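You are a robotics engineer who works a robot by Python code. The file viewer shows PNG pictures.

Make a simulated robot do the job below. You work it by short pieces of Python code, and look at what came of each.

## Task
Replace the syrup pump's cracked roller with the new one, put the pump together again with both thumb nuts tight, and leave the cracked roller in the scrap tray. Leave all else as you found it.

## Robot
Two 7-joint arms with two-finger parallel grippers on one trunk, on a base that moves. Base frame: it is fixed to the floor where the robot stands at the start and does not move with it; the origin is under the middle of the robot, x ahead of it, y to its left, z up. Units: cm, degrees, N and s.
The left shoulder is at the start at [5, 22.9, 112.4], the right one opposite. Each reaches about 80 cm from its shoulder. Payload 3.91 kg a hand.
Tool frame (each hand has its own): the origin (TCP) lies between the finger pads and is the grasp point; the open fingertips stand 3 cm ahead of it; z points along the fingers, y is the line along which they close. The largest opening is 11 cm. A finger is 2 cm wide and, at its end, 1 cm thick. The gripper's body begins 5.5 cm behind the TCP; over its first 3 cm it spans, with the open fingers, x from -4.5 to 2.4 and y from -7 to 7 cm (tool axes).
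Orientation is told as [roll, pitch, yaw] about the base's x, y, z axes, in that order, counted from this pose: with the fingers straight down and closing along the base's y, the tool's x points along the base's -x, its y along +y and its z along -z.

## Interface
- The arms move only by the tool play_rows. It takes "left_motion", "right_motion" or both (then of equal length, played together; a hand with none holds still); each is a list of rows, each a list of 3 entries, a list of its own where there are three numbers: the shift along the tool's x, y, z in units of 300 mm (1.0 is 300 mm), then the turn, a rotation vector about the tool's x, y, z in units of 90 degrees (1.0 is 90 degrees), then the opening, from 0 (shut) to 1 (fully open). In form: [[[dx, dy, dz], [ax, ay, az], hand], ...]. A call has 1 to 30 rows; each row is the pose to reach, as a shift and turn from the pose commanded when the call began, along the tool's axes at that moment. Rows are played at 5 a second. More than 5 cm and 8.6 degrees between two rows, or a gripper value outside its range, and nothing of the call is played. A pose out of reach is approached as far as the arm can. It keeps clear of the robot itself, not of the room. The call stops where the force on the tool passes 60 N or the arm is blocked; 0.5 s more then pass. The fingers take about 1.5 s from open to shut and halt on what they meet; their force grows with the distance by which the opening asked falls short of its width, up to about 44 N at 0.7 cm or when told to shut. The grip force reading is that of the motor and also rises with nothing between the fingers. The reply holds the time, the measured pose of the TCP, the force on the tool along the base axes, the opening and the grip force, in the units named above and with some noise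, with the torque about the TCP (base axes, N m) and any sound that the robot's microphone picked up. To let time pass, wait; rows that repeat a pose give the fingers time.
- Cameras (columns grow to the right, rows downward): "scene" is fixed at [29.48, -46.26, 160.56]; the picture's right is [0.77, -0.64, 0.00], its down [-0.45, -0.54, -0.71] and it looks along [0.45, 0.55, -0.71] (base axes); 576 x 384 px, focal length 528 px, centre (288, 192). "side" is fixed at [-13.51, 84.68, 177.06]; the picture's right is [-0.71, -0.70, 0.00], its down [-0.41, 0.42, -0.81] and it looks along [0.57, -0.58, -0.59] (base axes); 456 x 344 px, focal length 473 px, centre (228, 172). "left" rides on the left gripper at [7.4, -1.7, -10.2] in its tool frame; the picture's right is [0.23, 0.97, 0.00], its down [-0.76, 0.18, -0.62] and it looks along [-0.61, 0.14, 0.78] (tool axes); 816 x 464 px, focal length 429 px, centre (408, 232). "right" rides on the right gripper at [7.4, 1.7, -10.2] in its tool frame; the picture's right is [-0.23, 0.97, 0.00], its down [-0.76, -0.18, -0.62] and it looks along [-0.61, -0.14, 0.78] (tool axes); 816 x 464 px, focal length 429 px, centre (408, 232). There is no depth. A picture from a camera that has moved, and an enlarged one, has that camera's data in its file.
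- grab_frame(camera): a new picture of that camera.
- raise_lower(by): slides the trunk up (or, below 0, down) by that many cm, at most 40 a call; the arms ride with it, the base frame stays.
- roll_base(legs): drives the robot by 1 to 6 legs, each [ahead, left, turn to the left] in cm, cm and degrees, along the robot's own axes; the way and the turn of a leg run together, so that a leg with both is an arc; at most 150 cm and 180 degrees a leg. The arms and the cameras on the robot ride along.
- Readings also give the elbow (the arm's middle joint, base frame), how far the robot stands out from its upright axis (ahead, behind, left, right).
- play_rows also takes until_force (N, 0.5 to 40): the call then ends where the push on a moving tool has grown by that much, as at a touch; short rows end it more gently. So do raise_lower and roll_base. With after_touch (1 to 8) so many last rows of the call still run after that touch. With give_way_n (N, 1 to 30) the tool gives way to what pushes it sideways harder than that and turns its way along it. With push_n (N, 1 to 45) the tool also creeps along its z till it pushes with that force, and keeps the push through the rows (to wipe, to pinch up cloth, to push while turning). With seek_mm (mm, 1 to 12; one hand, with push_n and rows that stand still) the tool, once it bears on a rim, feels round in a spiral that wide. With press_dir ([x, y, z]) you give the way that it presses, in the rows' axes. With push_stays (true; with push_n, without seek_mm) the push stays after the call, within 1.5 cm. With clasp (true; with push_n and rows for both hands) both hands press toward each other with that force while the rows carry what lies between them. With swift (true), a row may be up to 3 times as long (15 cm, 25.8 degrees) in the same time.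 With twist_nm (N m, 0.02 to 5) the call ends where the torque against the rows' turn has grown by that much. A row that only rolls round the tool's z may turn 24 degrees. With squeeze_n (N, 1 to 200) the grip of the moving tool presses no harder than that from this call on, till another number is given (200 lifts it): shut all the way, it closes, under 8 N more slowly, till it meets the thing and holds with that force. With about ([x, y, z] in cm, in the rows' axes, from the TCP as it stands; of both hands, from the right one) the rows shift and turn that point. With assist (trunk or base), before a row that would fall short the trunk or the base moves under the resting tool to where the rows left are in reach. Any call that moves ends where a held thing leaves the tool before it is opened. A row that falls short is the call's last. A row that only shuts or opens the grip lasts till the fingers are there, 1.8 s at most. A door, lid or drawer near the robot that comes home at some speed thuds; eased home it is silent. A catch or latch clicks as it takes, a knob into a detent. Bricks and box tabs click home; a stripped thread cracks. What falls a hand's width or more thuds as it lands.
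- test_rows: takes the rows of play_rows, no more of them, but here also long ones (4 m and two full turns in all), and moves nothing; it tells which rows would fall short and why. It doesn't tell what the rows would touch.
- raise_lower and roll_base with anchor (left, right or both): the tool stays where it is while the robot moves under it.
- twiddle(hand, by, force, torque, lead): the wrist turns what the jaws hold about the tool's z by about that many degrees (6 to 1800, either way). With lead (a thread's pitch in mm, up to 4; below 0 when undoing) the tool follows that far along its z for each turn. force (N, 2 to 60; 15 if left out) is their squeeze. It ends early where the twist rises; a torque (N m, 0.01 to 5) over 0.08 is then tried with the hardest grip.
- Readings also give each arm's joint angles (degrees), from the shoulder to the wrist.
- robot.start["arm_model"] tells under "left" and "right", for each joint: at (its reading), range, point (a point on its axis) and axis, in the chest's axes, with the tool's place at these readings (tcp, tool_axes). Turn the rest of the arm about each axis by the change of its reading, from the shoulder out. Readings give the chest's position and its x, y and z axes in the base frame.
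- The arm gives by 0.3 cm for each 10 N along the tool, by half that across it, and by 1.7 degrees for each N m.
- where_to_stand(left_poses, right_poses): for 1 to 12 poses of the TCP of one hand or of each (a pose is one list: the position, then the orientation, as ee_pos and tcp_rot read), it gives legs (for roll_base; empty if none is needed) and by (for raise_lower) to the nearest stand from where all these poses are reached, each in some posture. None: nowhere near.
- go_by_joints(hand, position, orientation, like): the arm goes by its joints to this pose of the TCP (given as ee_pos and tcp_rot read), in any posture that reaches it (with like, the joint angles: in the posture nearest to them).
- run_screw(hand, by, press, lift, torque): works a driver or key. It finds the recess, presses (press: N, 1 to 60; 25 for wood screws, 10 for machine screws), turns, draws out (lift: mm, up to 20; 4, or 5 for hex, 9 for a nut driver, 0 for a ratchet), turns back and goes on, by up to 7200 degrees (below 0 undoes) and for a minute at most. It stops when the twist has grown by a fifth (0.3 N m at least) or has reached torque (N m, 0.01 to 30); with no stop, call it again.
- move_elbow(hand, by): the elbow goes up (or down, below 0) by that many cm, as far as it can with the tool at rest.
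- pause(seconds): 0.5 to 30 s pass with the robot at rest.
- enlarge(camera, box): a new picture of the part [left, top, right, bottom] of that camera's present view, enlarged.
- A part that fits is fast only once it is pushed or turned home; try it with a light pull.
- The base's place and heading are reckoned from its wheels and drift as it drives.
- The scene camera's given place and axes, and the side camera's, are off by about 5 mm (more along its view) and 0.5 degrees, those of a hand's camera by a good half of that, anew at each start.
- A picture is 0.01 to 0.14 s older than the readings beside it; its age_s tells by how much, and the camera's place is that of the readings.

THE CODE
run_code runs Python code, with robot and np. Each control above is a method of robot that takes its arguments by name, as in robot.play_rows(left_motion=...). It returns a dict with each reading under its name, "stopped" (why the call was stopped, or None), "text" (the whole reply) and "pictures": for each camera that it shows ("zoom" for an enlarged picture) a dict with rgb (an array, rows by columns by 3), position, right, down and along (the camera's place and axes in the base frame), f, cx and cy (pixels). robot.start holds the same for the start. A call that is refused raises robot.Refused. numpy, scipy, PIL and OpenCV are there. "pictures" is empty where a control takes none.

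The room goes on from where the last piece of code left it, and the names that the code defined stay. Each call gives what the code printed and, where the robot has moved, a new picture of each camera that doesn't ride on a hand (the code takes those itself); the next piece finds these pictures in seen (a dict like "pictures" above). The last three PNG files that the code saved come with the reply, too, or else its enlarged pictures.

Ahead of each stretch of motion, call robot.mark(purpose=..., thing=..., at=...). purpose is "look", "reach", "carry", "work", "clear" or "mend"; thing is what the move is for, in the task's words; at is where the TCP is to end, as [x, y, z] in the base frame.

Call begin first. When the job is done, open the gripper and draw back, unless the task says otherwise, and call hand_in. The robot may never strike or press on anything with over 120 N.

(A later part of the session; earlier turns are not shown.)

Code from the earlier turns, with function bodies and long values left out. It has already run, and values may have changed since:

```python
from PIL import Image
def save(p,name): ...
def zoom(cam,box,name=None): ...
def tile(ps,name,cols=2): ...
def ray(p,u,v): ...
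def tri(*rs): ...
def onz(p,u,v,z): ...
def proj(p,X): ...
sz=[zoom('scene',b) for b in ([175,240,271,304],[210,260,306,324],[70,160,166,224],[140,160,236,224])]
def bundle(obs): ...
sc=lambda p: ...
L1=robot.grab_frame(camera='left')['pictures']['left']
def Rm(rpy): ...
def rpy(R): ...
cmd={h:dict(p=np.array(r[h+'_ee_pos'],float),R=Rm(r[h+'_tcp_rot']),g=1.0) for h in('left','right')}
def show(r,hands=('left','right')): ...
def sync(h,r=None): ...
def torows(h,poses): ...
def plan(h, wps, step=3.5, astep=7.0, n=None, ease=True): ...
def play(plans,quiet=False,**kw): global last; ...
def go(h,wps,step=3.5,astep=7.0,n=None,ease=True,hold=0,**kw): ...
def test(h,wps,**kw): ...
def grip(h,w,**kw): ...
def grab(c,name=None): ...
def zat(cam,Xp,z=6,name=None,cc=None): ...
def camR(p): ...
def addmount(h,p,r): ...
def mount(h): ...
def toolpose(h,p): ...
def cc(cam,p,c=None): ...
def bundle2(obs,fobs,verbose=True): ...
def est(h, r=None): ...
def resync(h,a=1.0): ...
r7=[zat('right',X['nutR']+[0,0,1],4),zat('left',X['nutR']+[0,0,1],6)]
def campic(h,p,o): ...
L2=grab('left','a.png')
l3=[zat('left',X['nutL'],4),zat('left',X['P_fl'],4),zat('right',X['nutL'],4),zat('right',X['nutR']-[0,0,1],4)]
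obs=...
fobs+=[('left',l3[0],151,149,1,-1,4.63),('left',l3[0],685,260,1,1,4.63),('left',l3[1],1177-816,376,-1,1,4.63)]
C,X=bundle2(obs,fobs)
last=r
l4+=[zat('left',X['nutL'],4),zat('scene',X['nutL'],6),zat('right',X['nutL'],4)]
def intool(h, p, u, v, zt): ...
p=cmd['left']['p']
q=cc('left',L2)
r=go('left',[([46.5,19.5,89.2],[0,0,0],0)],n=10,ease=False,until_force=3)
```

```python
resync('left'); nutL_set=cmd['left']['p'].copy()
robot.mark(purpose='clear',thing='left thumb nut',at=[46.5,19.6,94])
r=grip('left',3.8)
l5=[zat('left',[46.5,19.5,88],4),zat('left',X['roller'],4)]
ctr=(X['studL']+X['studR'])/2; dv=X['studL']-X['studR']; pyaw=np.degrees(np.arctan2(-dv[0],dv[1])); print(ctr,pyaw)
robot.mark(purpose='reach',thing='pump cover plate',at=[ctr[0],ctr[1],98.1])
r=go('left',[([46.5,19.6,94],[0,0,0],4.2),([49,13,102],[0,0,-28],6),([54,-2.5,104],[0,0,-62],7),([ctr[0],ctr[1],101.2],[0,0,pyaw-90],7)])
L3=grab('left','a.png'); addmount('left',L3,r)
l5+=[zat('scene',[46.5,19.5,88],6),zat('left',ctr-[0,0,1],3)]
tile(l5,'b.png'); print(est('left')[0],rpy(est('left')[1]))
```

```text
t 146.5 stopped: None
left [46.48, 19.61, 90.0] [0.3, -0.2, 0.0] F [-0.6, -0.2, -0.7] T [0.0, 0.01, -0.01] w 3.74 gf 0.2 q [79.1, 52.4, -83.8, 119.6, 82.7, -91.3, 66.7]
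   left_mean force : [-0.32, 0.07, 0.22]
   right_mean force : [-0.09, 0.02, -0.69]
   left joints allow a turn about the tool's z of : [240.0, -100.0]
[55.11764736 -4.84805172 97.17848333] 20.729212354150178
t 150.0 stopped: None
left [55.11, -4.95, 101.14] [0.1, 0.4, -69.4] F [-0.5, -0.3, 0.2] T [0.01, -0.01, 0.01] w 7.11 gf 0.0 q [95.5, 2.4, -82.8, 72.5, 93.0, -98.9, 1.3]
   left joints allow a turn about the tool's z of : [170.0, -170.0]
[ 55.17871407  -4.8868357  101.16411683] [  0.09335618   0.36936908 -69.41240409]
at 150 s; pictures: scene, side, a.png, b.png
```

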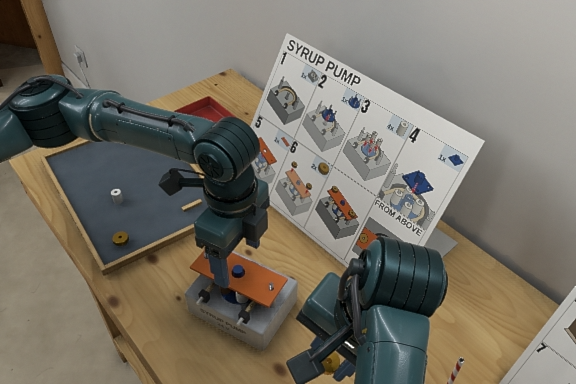

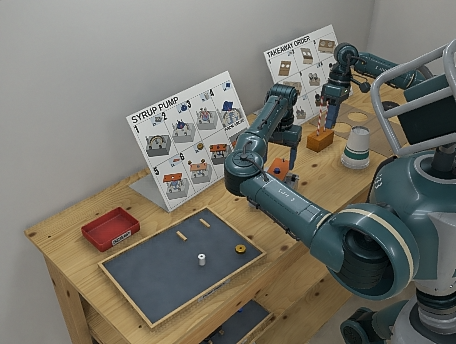

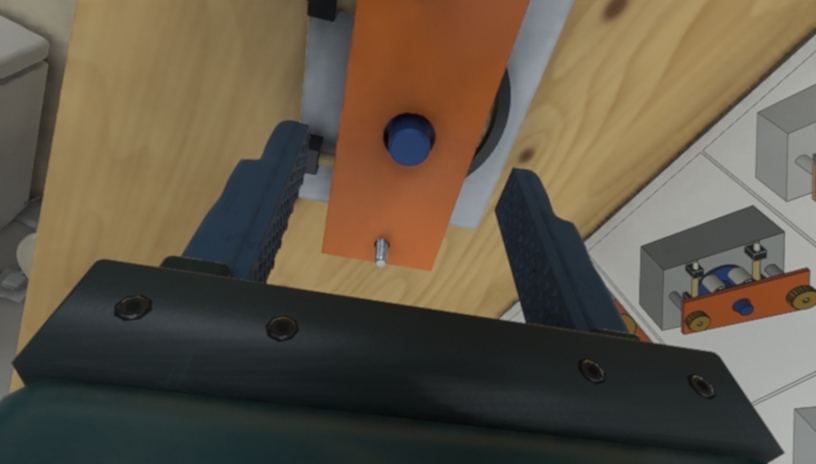

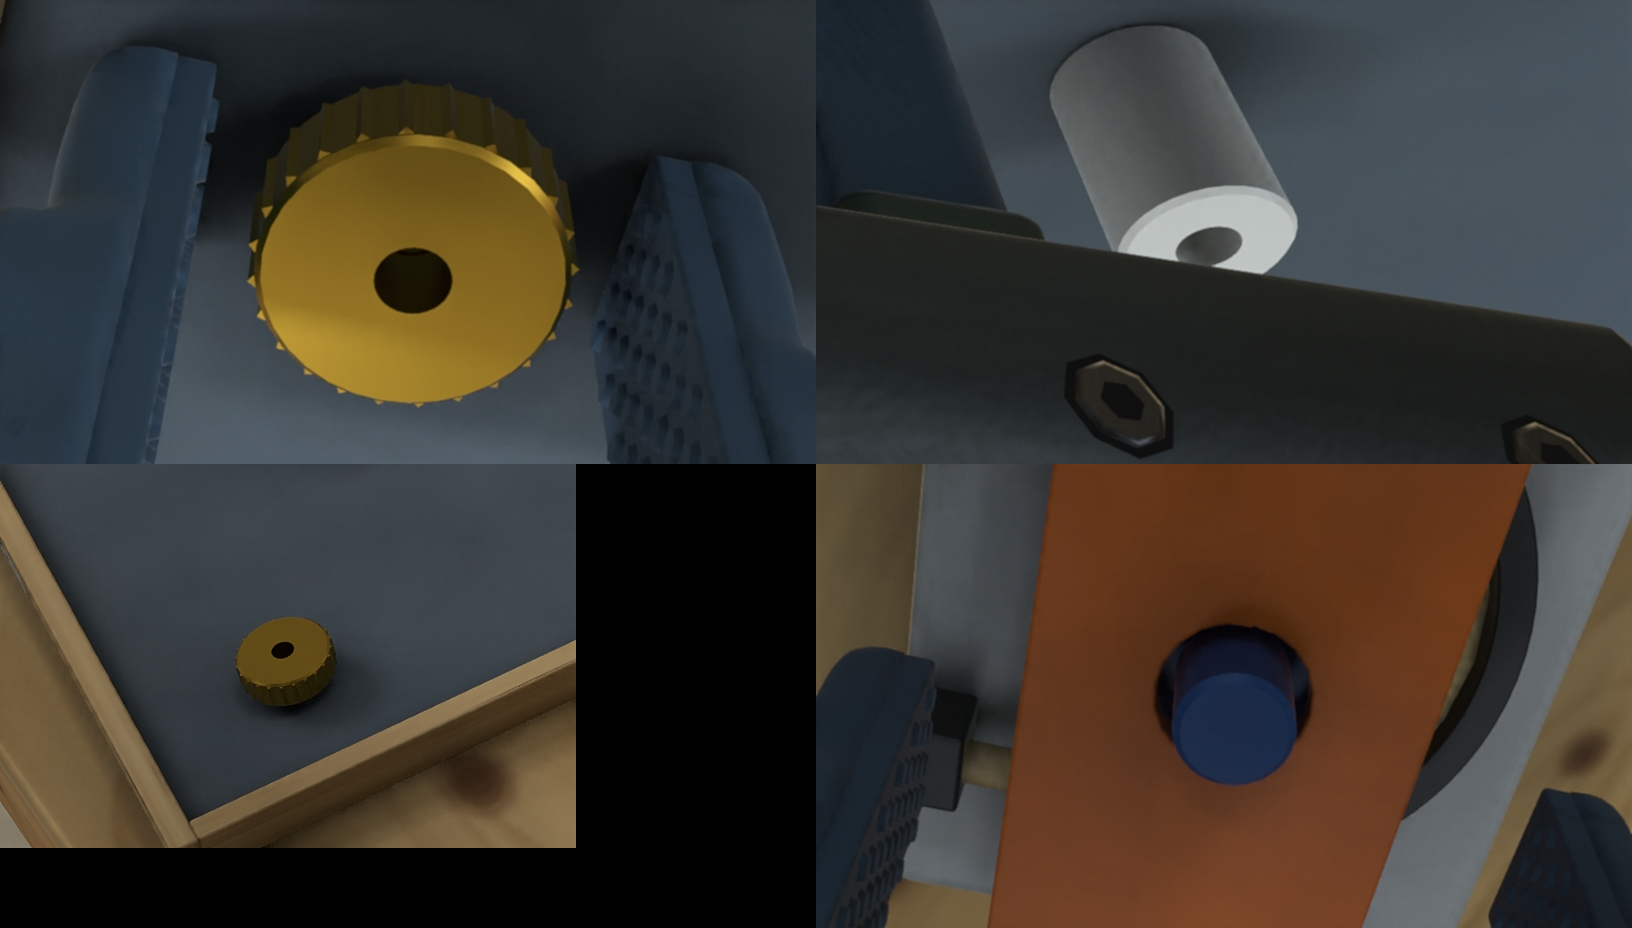

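```python
obs+=[('roller','left',l5[1],1209-816,246),('nutM','left',l5[0],413,280.5),('nutM','scene',l5[2],282.5,650.5-464),
('knob','left',l5[3],1234-816,731-464),('knob','right',l3[2],425,824-464),('knob','scene',sz[1],743-576,52),('studR','left',L3,380.7,262.5)]
C,X=bundle2(obs,fobs)
for k in X:
    if k[0] in 'Pnrs' or k=='knob': print(k,X[k].round(2))
q=cc('left',l5[3])
e=[onz(q,u-816,v-464,95.86) for u,v in((1054,466),(988,926),(1531,466),(1362,926))]
ax=np.array([np.cos(np.radians(pyaw)),np.sin(np.radians(pyaw)),0]); ay=np.array([-ax[1],ax[0],0])
print([(round((p-ctr)@ax,2),round((p-ctr)@ay,2)) for p in e])
```

```text
bad P_nl side [2.3 1.4]
bad left (361, 376, -1, 1, 4.63) [ 0.6 -2.5]
finger [-0.024  0.081  0.007]
scene [ 0.71  0.44 -0.16 -0.24 -0.27 -0.24]
side [-0.18 -0.31 -0.03  0.17 -0.08  0.09]
left [ 0.47 -0.15 -0.29 -0.31 -0.03  0.02]
right [-0.19  0.36 -0.2   0.15 -0.05  0.28]
P_fl [55.25  2.67 95.86]
P_fr [ 60.18 -10.39  95.86]
P_nl [50.14  0.72 95.79]
P_nr [ 55.01 -12.34  95.84]
knob [55.19 -4.73 96.7 ]
nutL [53.06  0.58 97.29]
nutM [46.39 19.5  88.42]
nutR [ 57.18 -10.26  97.26]
roller [50.76 29.29 89.35]
studL [53.07  0.58 97.19]
studR [ 57.19 -10.26  97.15]
[(np.float64(-2.63), np.float64(2.64)), (np.float64(-2.66), np.float64(-4.32)), (np.float64(2.93), np.float64(3.9)), (np.float64(2.9), np.float64(-3.08))]
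at 150 s; pictures: none, as the robot has not moved
```

```python
resync('left',0.7)
pg=np.array([55.22,-4.80,98.15])
r=go('left',[(pg,[0,0,pyaw-90],6.6)],n=4)
print(est('left')[0],rpy(est('left')[1]))
r=play({'left':[(cmd['left']['p'],cmd['left']['R'],0.)]*3},squeeze_n=25)
plate_pose=est('left'); print(plate_pose[0],rpy(plate_pose[1]))
refP=[grab('left'),zat('left',X['studR'],4),zat('scene',ctr-[0,0,2],4),zoom('right',[580,20,816,200])]
tile(refP,'a.png')
```

```text
t 151.3 stopped: None
left [55.2, -4.77, 98.09] [0.4, -0.1, -69.4] F [-0.2, 0.2, 1.3] T [-0.01, 0.0, -0.02] w 6.5 gf 0.0 q [92.5, 3.4, -84.3, 74.3, 90.5, -96.2, 1.7]
   left joints allow a turn about the tool's z of : [170.0, -170.0]
[55.22338168 -4.72828649 98.11240468] [ 4.23375852e-01 -6.01566866e-02 -6.93813477e+01]
t 152.7 stopped: None
left [55.16, -4.82, 98.09] [0.3, -0.2, -69.3] F [-0.1, -0.2, -0.2] T [0.0, 0.01, -0.02] w 5.49 gf 25.0 q [92.5, 3.3, -84.2, 74.3, 90.5, -96.2, 1.7]
   left_mean force : [0.0, -0.05, 0.06]
   right_mean force : [0.0, -0.07, -0.47]
   left joints allow a turn about the tool's z of : [170.0, -170.0]
[55.17697384 -4.81153429 98.13973496] [  0.3379872   -0.13725803 -69.35172909]
at 153 s; pictures: scene, side, a.png
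```

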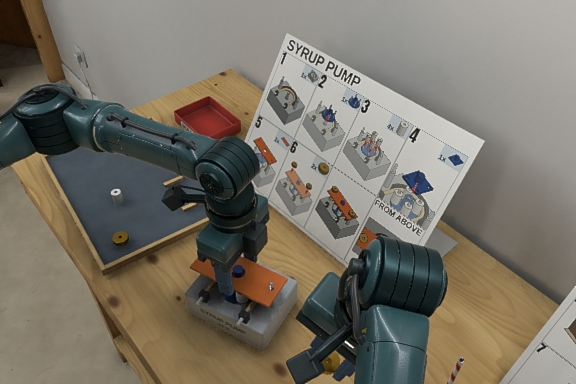

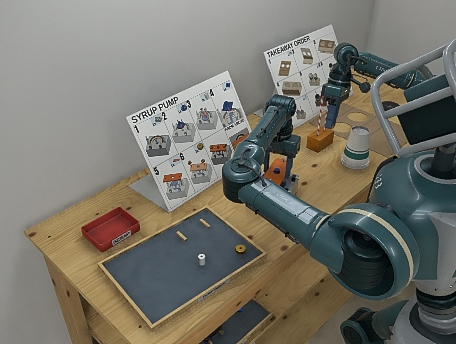

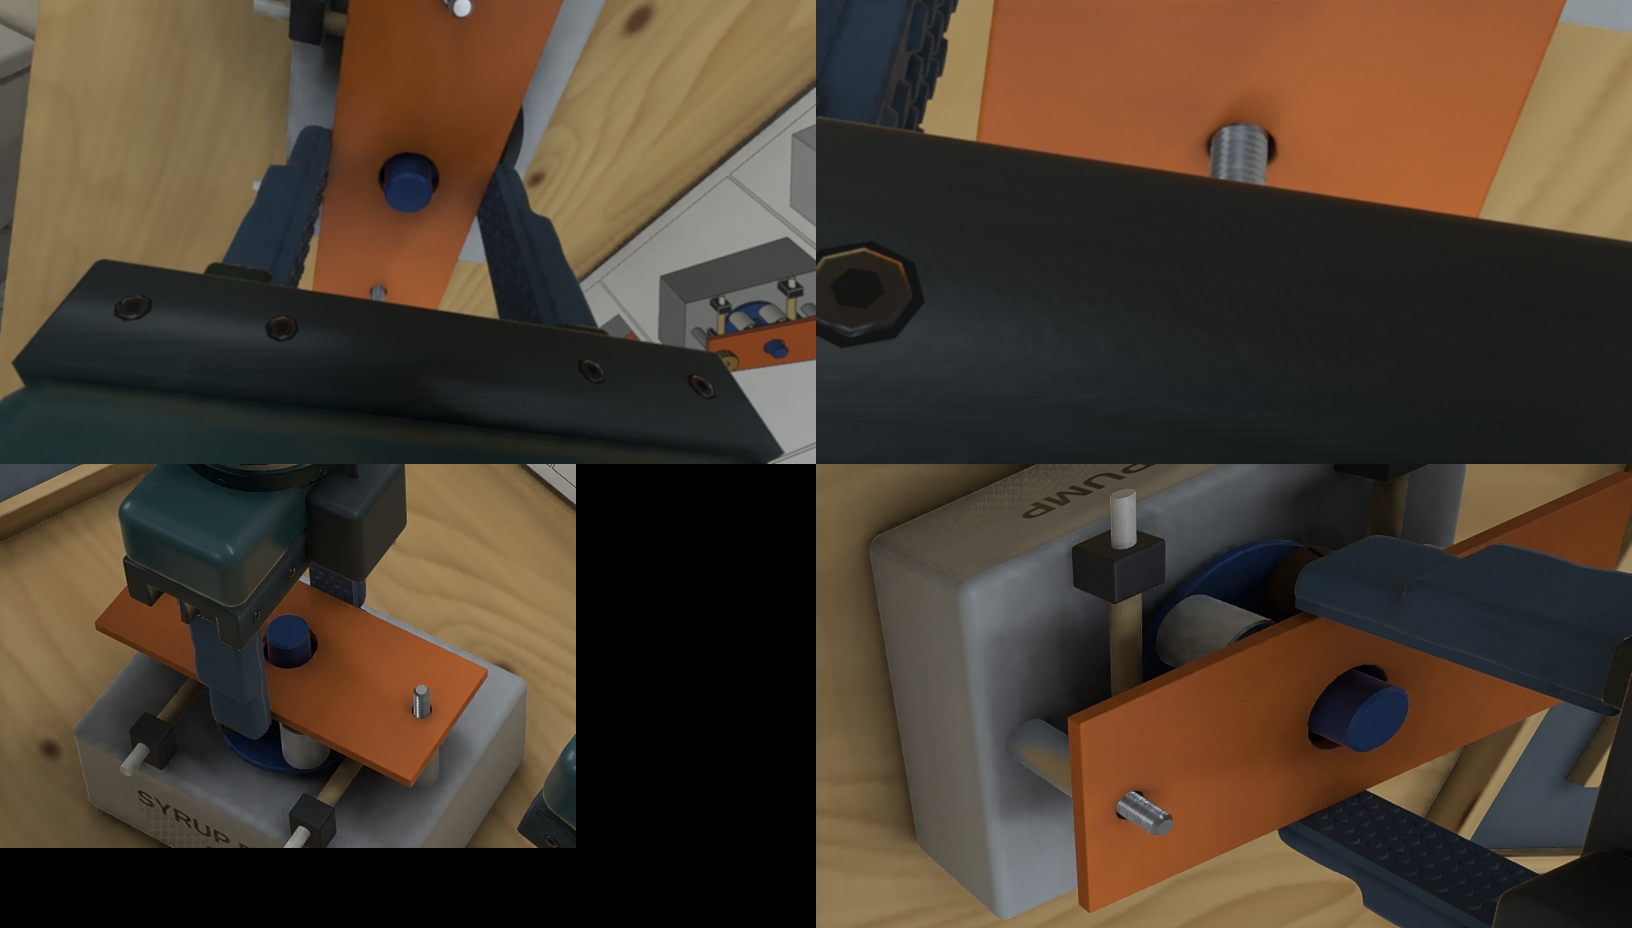

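```python
refP+=[zoom('left',[392,0,528,77]),zoom('left',[340,140,476,217])]
bc=np.mean([X[k] for k in X if k[:2] in('A_','B_')],0); print(bc)
robot.mark(purpose='carry',thing='pump cover plate',at=[bc[0],bc[1],90.4])
p=cmd['left']['p'].copy()
r=go('left',[(p+[0,0,2.4],None,0)],n=6,ease=False,until_force=10)
plate_up=est('left'); print(plate_up[0],rpy(plate_up[1]))
refU=[grab('left'),zat('scene',ctr-[0,0,1],4),zoom('right',[580,20,816,200]),zoom('left',[392,0,528,77])]
tile(refU,'a.png')
if not r['stopped']:
    resync('left',0.7)
    r=go('left',[([55.6,-2.5,103.5],[0,0,-71],0),([59.5,15,101],[0,0,-88],0),([bc[0],bc[1]-.3,94.5],[0,0,-95],0),([bc[0],bc[1],91.3],[0,0,-95.2],0)],step=3)
    resync('left',0.7)
    r=go('left',[([bc[0],bc[1],89.8],[0,0,-95.2],0)],n=10,ease=False,until_force=3)
    plate_set=est('left'); print(plate_set[0],rpy(plate_set[1]))
    tile([grab('left'),zat('scene',bc,4),zat('scene',ctr-[0,0,3],6),zoom('right',[620,30,780,170])],'b.png')
```

```text
[61.23535373 22.87688781 87.65720645]
t 154.4 stopped: None
left [54.99, -4.86, 100.52] [0.4, -0.2, -69.5] F [-0.4, -0.3, -0.2] T [-0.01, 0.03, 0.02] w 5.49 gf 24.9 q [94.5, 2.9, -82.5, 73.6, 91.8, -98.6, 1.7]
   left joints allow a turn about the tool's z of : [170.0, -170.0]
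[ 55.06854286  -4.8452669  100.52867107] [  0.42148766  -0.12056999 -69.43306802]
t 158.1 stopped: None
left [61.24, 22.83, 91.3] [0.0, 0.1, -95.1] F [0.4, 1.6, -0.8] T [-0.04, 0.01, 0.0] w 5.49 gf 25.3 q [85.1, 39.8, -85.6, 81.9, 86.0, -90.7, -53.2]
   left joints allow a turn about the tool's z of : [110.0, -220.0]
t 160.2 stopped: stopped in row 8 (left hand): the force on the tool changed by as much as was asked; the commanded pose now lies on the row's line, as far along as the tool got
left [61.21, 22.79, 90.42] [0.0, 0.1, -95.1] F [0.2, 0.1, 1.2] T [-0.07, 0.0, 0.02] w 5.49 gf 24.7 q [84.1, 39.9, -85.7, 81.8, 85.4, -89.9, -53.4]
   left joints allow a turn about the tool's z of : [110.0, -220.0]
   stopped in row 8 (left hand) : the force on the tool changed by as much as was asked; the commanded pose now lies on the row's line, as far along as the tool got
[61.24271334 22.86697466 90.47063164] [ 1.86097880e-02  1.22219808e-01 -9.50875147e+01]
at 160 s; pictures: scene, side, a.png, b.png
```

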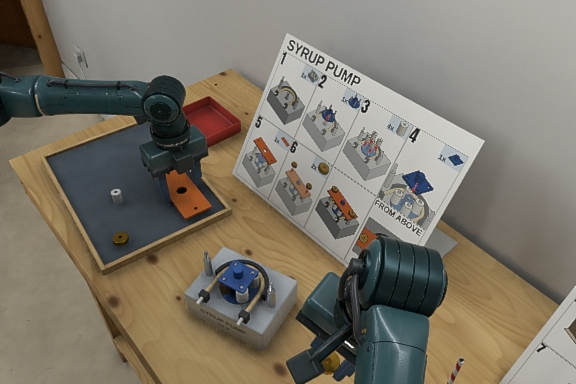

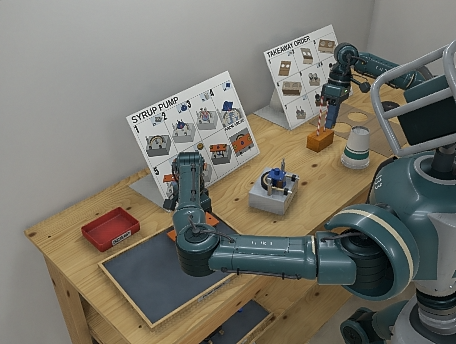

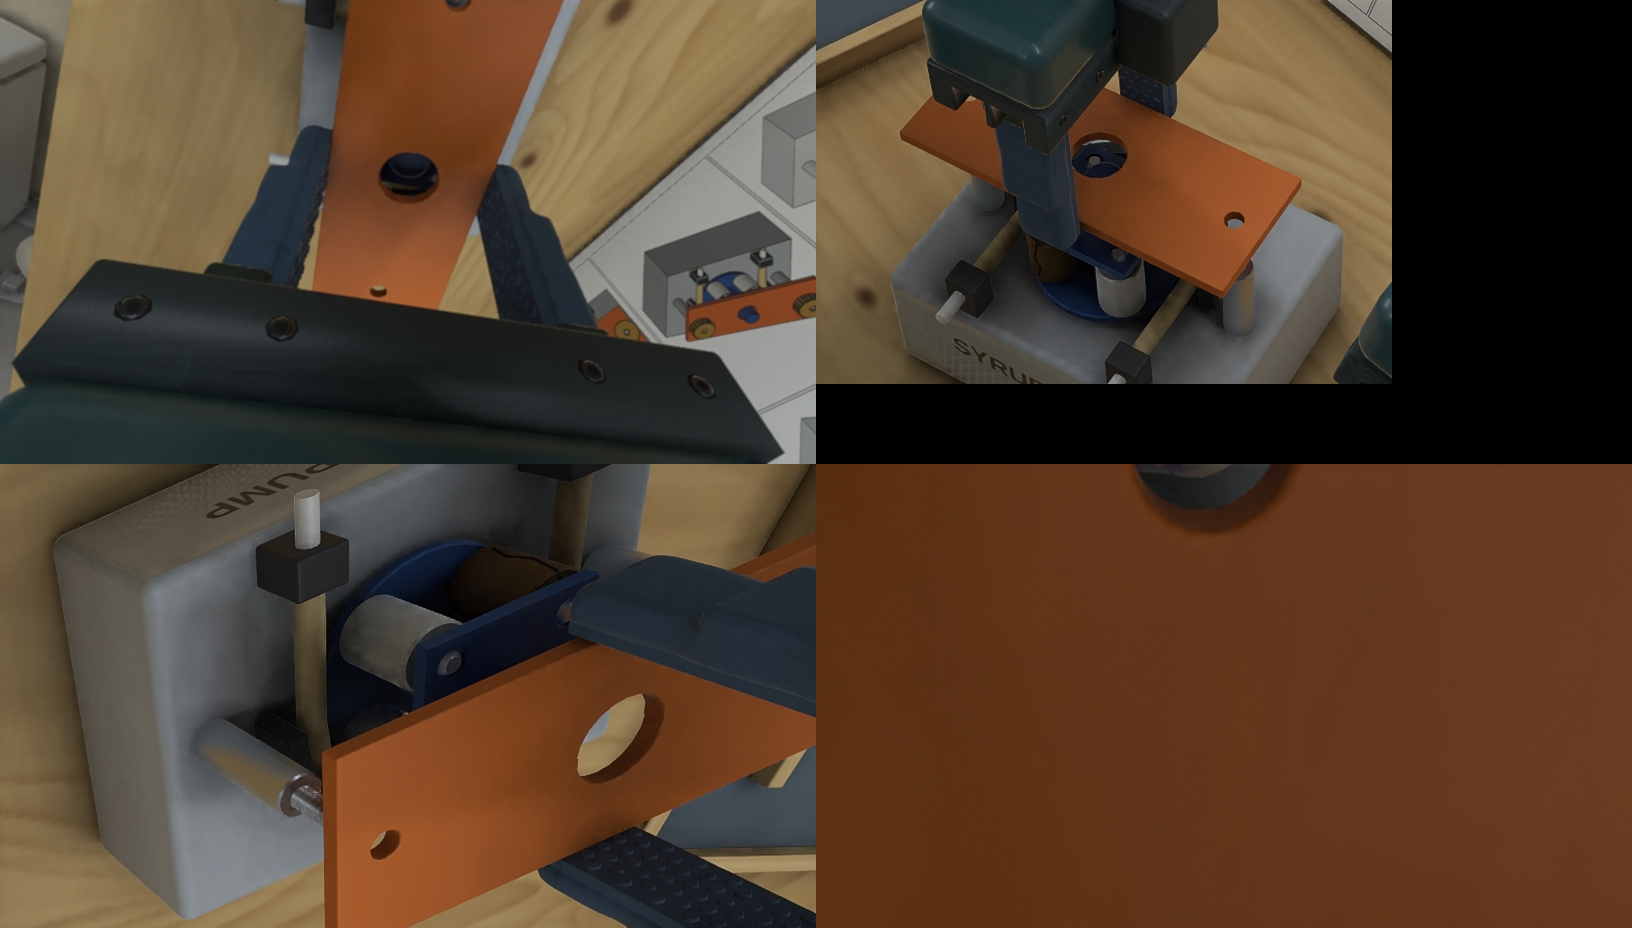

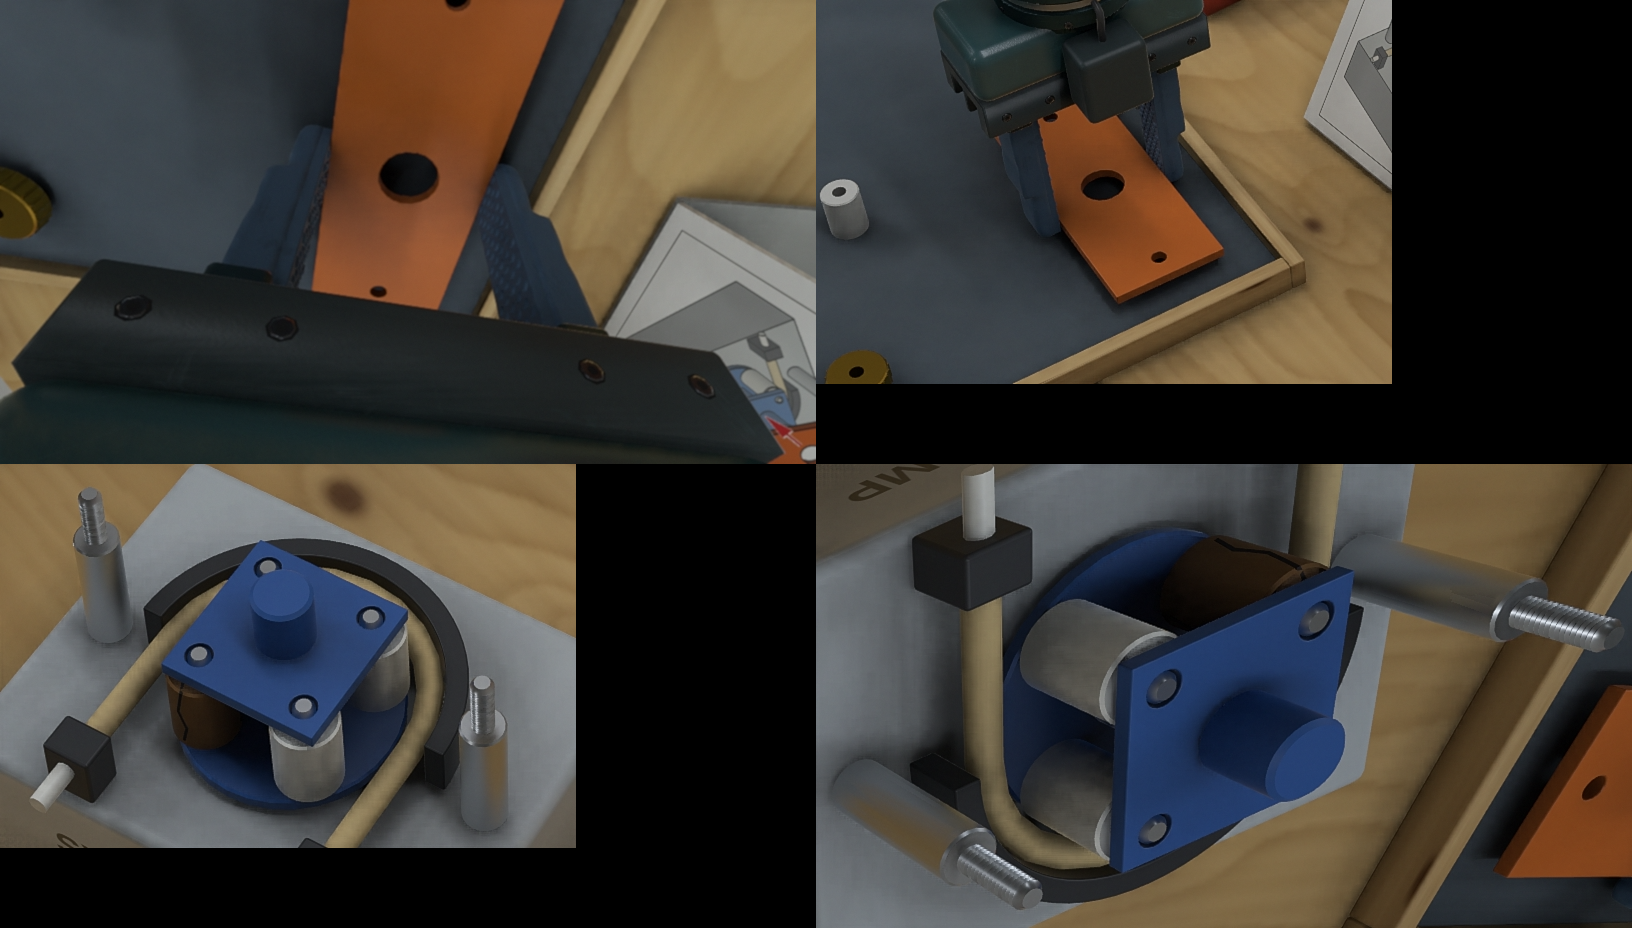

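```python
s5=zat('scene',ctr-[0,0,3],6); r8=zoom('right',[620,30,780,170]); d5=zat('side',ctr-[0,0,3],6)
obs+=[('pinNL','scene',s5,198.5,654.5-464),('pinNR','scene',s5,303.5,706.5-464),('pinFR','scene',s5,371,617-464),('pinFL','scene',s5,267.5,567.5-464),
('pinNL','right',r8,1319-816,620-464),('pinNR','right',r8,1166-816,689-464),('pinFR','right',r8,1159-816,832-464),
('studL','right',r8,1611-816,635-464),('studR','right',r8,1031-816,897-464),('studL','scene',s5,89,494-464),('studR','scene',s5,483,683-464)]
C,X=bundle2(obs,fobs)
for k in X:
    if k[0] in 'pnrs' or k=='knob': print(k,X[k].round(2))
zp=X['pinNL'][2]; q=cc('scene',s5); X['pinFL']=onz(q,267.5,567.5-464,zp)
loc=lambda p:np.array([(p-ctr)@ax,(p-ctr)@ay,p[2]]).round(2)
for k in('pinNL','pinNR','pinFR','pinFL','knob'): print(k,loc(X[k]))
print('cap corner NR',tri(ray(q,311,735-464),ray(cc('right',r8),1131-816,667-464)))
print('cap corner NL',tri(ray(q,163,662-464),ray(cc('right',r8),1354-816,570-464)))
print('block top corner',tri(ray(q,87,759-464),ray(cc('scene',s5),87,759-464)) if 0 else '')
Image.fromarray(np.asarray(d5['rgb']).astype(np.uint8)).resize((1140,860),Image.LANCZOS).save('a.png')
```

```text
bad P_nl side [2.3 1.4]
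bad left (361, 376, -1, 1, 4.63) [ 0.6 -2.5]
finger [-0.024  0.08   0.006]
scene [ 0.71  0.48 -0.24 -0.23 -0.31 -0.22]
side [-0.18 -0.32 -0.08  0.15 -0.09  0.1 ]
left [ 0.47 -0.14 -0.29 -0.29 -0.05  0.02]
right [-0.18  0.33 -0.2   0.05 -0.07  0.24]
knob [55.18 -4.72 96.74]
nutL [53.07  0.58 97.29]
nutM [46.4  19.5  88.41]
nutR [ 57.17 -10.25  97.29]
pinFR [57.05 -5.87 95.36]
pinNL [53.09 -3.97 95.22]
pinNR [54.18 -6.91 95.25]
roller [50.76 29.29 89.36]
studL [53.07  0.58 97.18]
studR [ 57.18 -10.25  97.18]
pinNL [-1.58  1.54 95.22]
pinNR [-1.61 -1.6  95.25]
pinFR [ 1.44 -1.64 95.36]
pinFL [ 1.52  1.54 95.22]
knob [ 0.1   0.1  96.74]
cap corner NR (array([53.92, -7.48, 94.84]), [0.04, 0.04])
cap corner NL (array([52.28, -3.53, 95.1 ]), [0.03, 0.03])
block top corner
at 160 s; pictures: a.png
```

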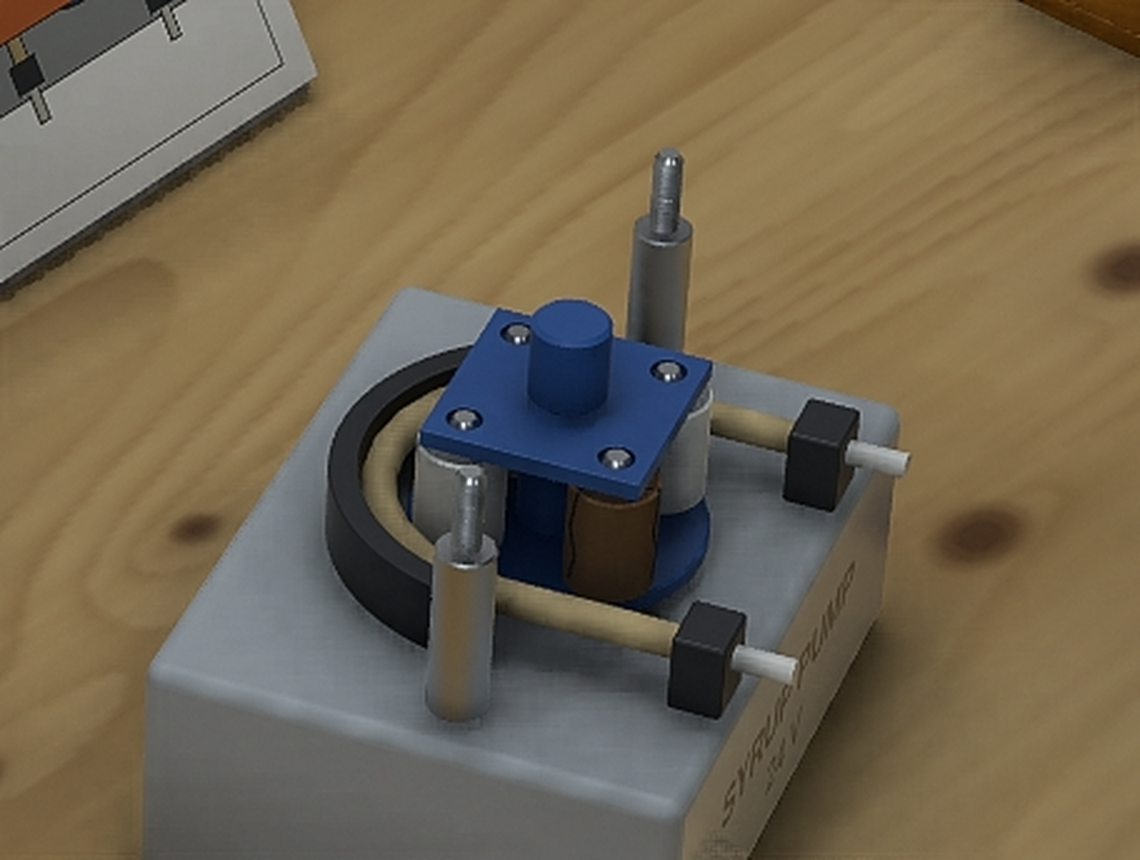

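```python
obs+=[(k,'side',d5,u/2.5,v/2.5) for k,u,v in(('pinNL',618,456),('pinNR',668,369),('pinFR',518,332),('pinFL',465,417),('studR',668,154),('studL',470,472),('knob',571,320))]
C,X=bundle2(obs,fobs,False)
for k in('pinNL','pinNR','pinFR','pinFL','knob','studL','studR'): print(k,X[k].round(2),loc(X[k]))
resync('left')
robot.mark(purpose='clear',thing='pump cover plate',at=[bc[0],bc[1],94])
refS=[grab('left')]
r=grip('left',6.5)
refS+=[grab('left')]
robot.mark(purpose='reach',thing='blue rotor cap',at=[55.17,-4.82,98.4])
p=cmd['left']['p']
r=go('left',[([p[0],p[1],94.5],[0,0,-95],6.5),([59.5,15,102],[0,0,-88],5),([55.6,-2.8,103.5],[0,0,-71],3.4),([55.17,-4.82,101],[0,0,pyaw-90],3.2)])
print(est('left')[0],rpy(est('left')[1]))
l6=[zat('left',X['knob']-[0,0,1],3),zat('scene',bc,4)]
addmount('left',l6[0],r)
tile(l6+refS,'a.png')
```

```text
bad P_nl side [2.3 1.4]
bad left (361, 376, -1, 1, 4.63) [ 0.6 -2.5]
pinNL [53.11 -3.92 95.17] [-1.55  1.58 95.17]
pinNR [54.22 -6.83 95.16] [-1.54 -1.53 95.16]
pinFR [57.12 -5.72 95.19] [ 1.57 -1.52 95.19]
pinFL [56.02 -2.81 95.16] [ 1.56  1.59 95.16]
knob [55.16 -4.75 96.78] [8.000e-02 7.000e-02 9.678e+01]
studL [53.08  0.59 97.18] [2.000e-02 5.810e+00 9.718e+01]
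studR [ 57.18 -10.24  97.18] [ 2.000e-02 -5.780e+00  9.718e+01]
t 160.8 stopped: None
left [61.16, 22.82, 90.41] [0.0, 0.0, -95.1] F [-0.1, 0.5, -0.6] T [-0.01, -0.01, 0.01] w 6.5 gf 0.0 q [84.1, 40.0, -85.7, 82.0, 85.4, -89.9, -53.4]
   left_mean force : [-0.05, -0.23, 0.25]
   right_mean force : [0.22, 0.18, -0.33]
   left joints allow a turn about the tool's z of : [110.0, -220.0]
t 164.1 stopped: None
left [55.1, -4.74, 101.06] [-0.3, -0.4, -69.3] F [-0.3, 0.3, 0.0] T [-0.01, 0.01, -0.04] w 3.09 gf 0.1 q [95.7, 3.3, -82.9, 73.4, 93.7, -98.4, 1.4]
   left joints allow a turn about the tool's z of : [170.0, -170.0]
[ 55.09068849  -4.70653003 101.14705551] [ -0.31782573  -0.33968101 -69.29046052]
at 164 s; pictures: scene, side, a.png
```

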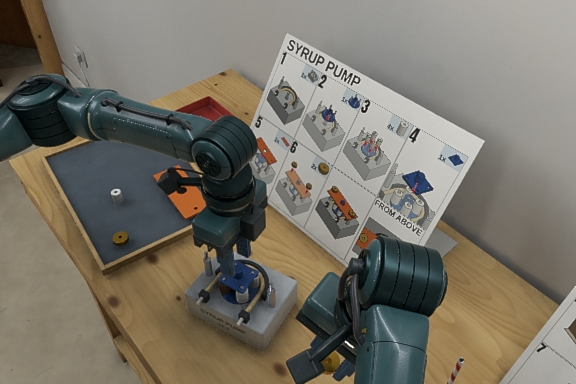

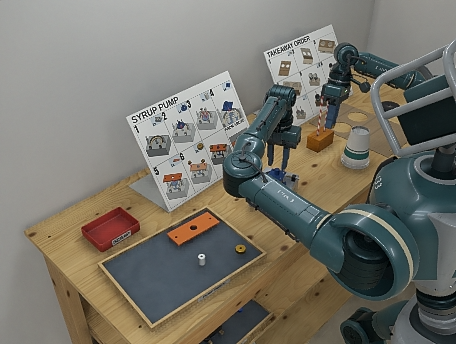

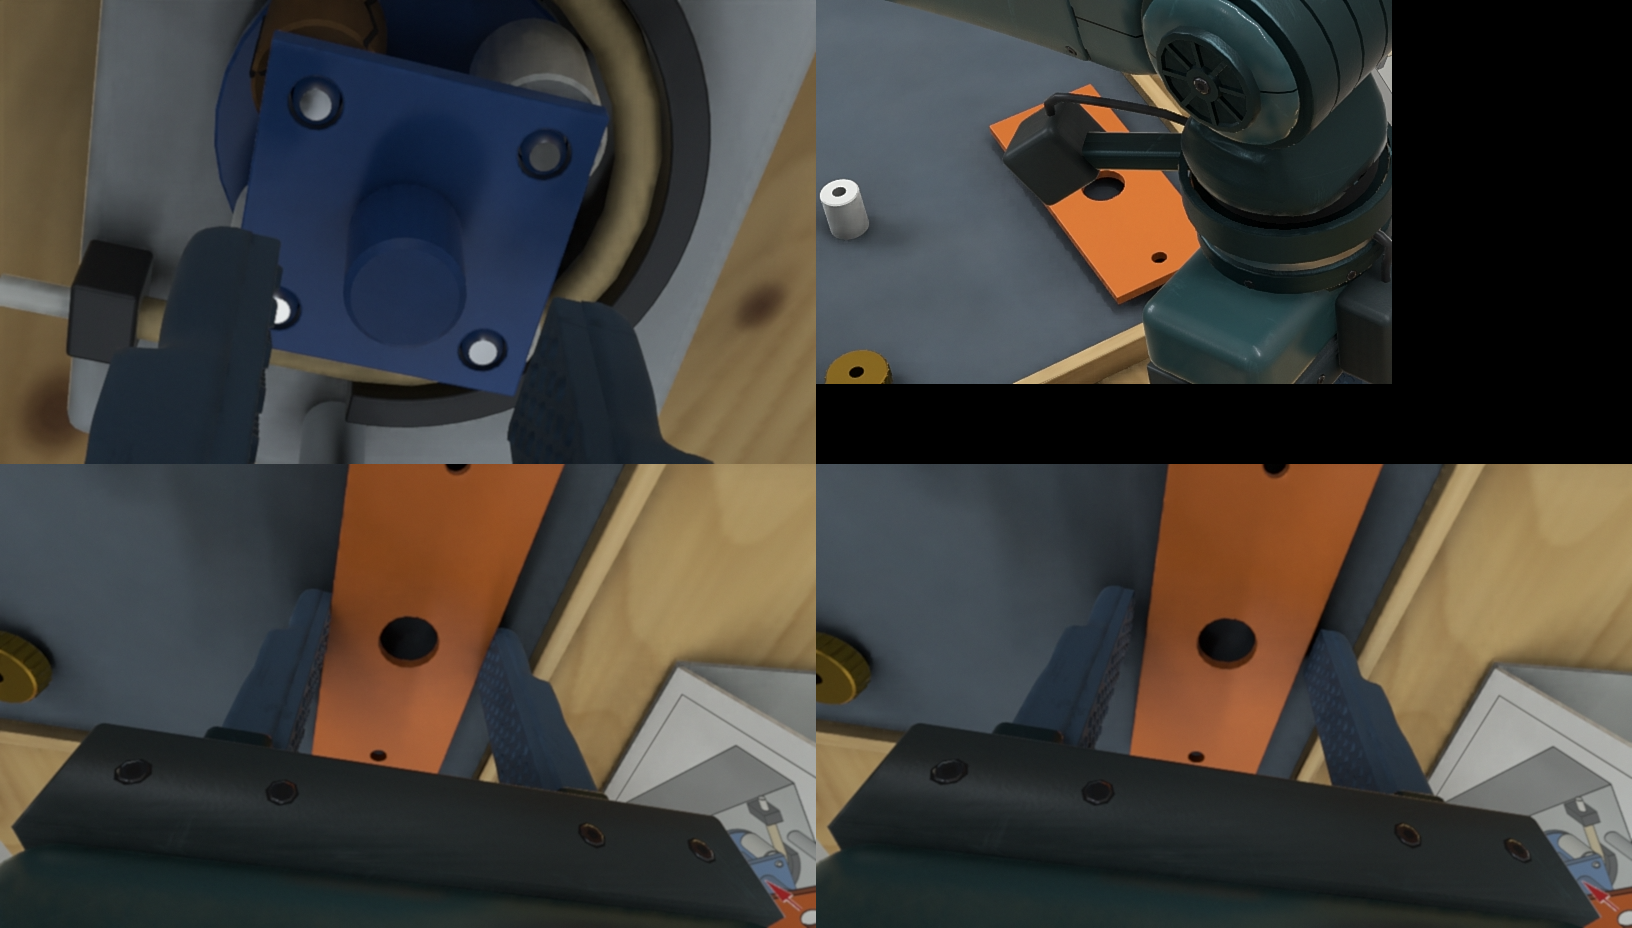

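```python
q=cc('left',l6[0])
pn={k:onz(q,u,v,95.17) for k,u,v in(('pinNL',314.5,103.5),('pinFL',545,155),('pinFR',483,353))}
print(pn,(pn['pinNL']+pn['pinFR'])/2,onz(q,405,293,96.78))
obs+=[('pinNL','left',l6[0],314.5,103.5),('pinFL','left',l6[0],545,155),('pinFR','left',l6[0],483,353)]
kc=((pn['pinNL']+pn['pinFR'])/2+np.array([55.15,-4.81,0]))/2
resync('left',0.7)
r=go('left',[([kc[0],kc[1],98.42],[0,0,pyaw-90],2.6)],n=4)
print(est('left')[0],rpy(est('left')[1]))
refC=[zoom('left',[306,120,510,236])]
r=play({'left':[(cmd['left']['p'],cmd['left']['R'],0.)]*3},squeeze_n=22)
cap_pose=est('left'); print(cap_pose[0],rpy(cap_pose[1]))
refC+=[zoom('left',[306,120,510,236]),zat('scene',ctr-[0,0,3],6),zoom('right',[620,30,780,170])]
tile(refC,'a.png')
```

```text
{'pinNL': array([53.16, -3.88, 95.17]), 'pinFL': array([56.1 , -2.76, 95.17]), 'pinFR': array([57.23, -5.72, 95.17])} [55.195 -4.8   95.17 ] [55.21 -4.8  96.78]
t 165.4 stopped: None
left [55.26, -4.83, 98.45] [0.1, -0.1, -69.3] F [-0.2, -0.2, 0.2] T [0.02, 0.0, 0.04] w 2.49 gf 0.0 q [93.2, 3.2, -84.4, 73.8, 91.4, -96.4, 1.6]
   left joints allow a turn about the tool's z of : [170.0, -170.0]
[55.27686343 -4.77223392 98.43340758] [  0.1005673   -0.07802715 -69.2803773 ]
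t 166.8 stopped: None
left [55.25, -4.84, 98.47] [0.1, -0.1, -69.3] F [-0.5, -0.7, 0.4] T [-0.03, -0.01, 0.0] w 1.49 gf 21.9 q [93.3, 3.2, -84.4, 73.8, 91.4, -96.4, 1.6]
   left_mean force : [-0.1, 0.12, -0.04]
   right_mean force : [-0.11, 0.25, -0.55]
   left joints allow a turn about the tool's z of : [170.0, -170.0]
[55.26575091 -4.78302414 98.44842875] [  0.09752136  -0.07892196 -69.28646442]
at 167 s; pictures: scene, side, a.png
```

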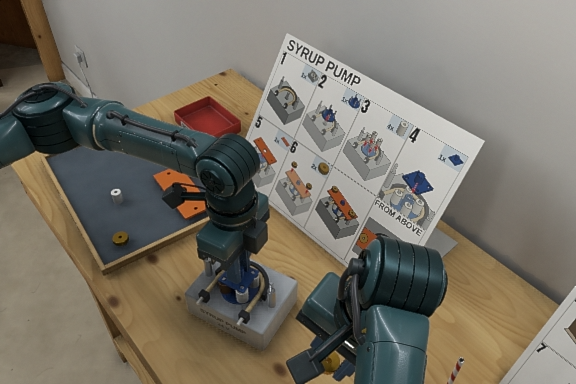

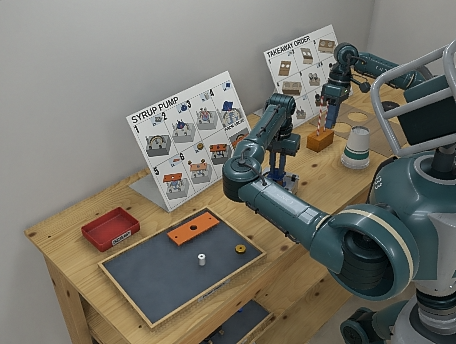

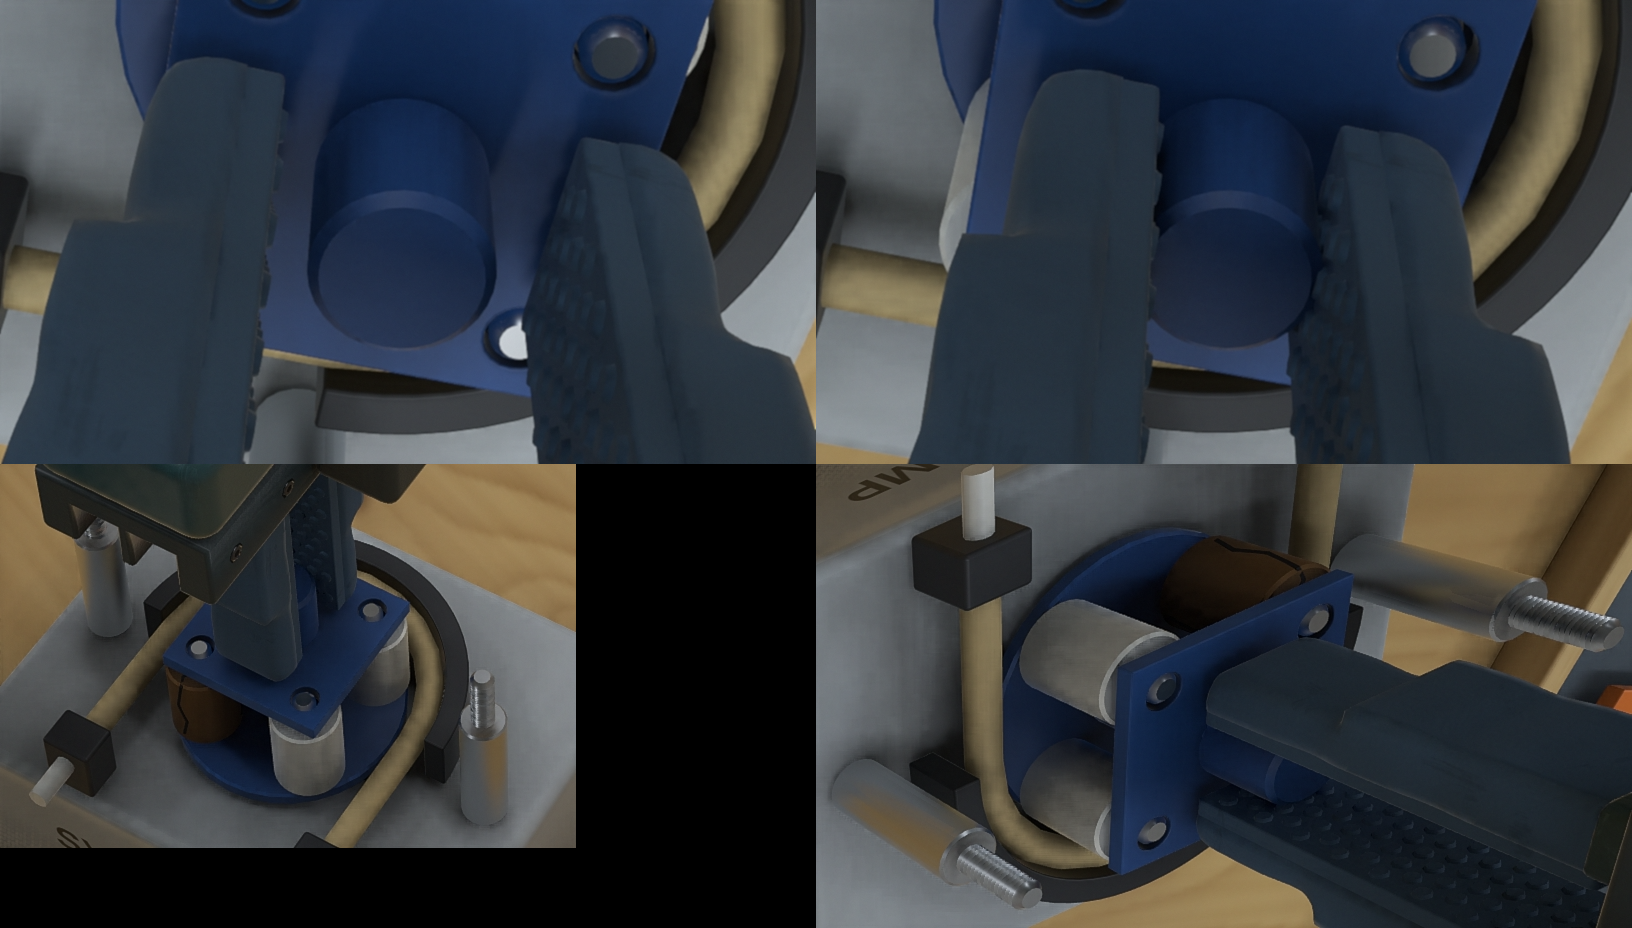

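```python
robot.mark(purpose='carry',thing='blue rotor cap',at=[52.5,20,90.8])
p=cmd['left']['p'].copy()
r=go('left',[(p+[0,0,1.6],None,0)],n=4,ease=False,until_force=10)
cap_up=est('left'); print(cap_up[0],rpy(cap_up[1]))
refCU=[zoom('left',[272,80,544,235]),zat('scene',ctr-[0,0,3],6),zoom('right',[620,30,780,170]),zat('side',ctr-[0,0,3],6)]
tile(refCU,'a.png')
```

```text
t 168.1 stopped: None
left [55.16, -4.9, 100.13] [0.0, -0.1, -69.3] F [-0.5, 0.5, 0.3] T [0.03, 0.03, 0.01] w 1.49 gf 21.4 q [94.6, 3.1, -83.1, 73.4, 92.4, -98.0, 1.5]
   left joints allow a turn about the tool's z of : [170.0, -170.0]
[ 55.24281876  -4.7758837  100.10307504] [  0.07425474  -0.1089774  -69.28005362]
at 168 s; pictures: scene, side, a.png
```

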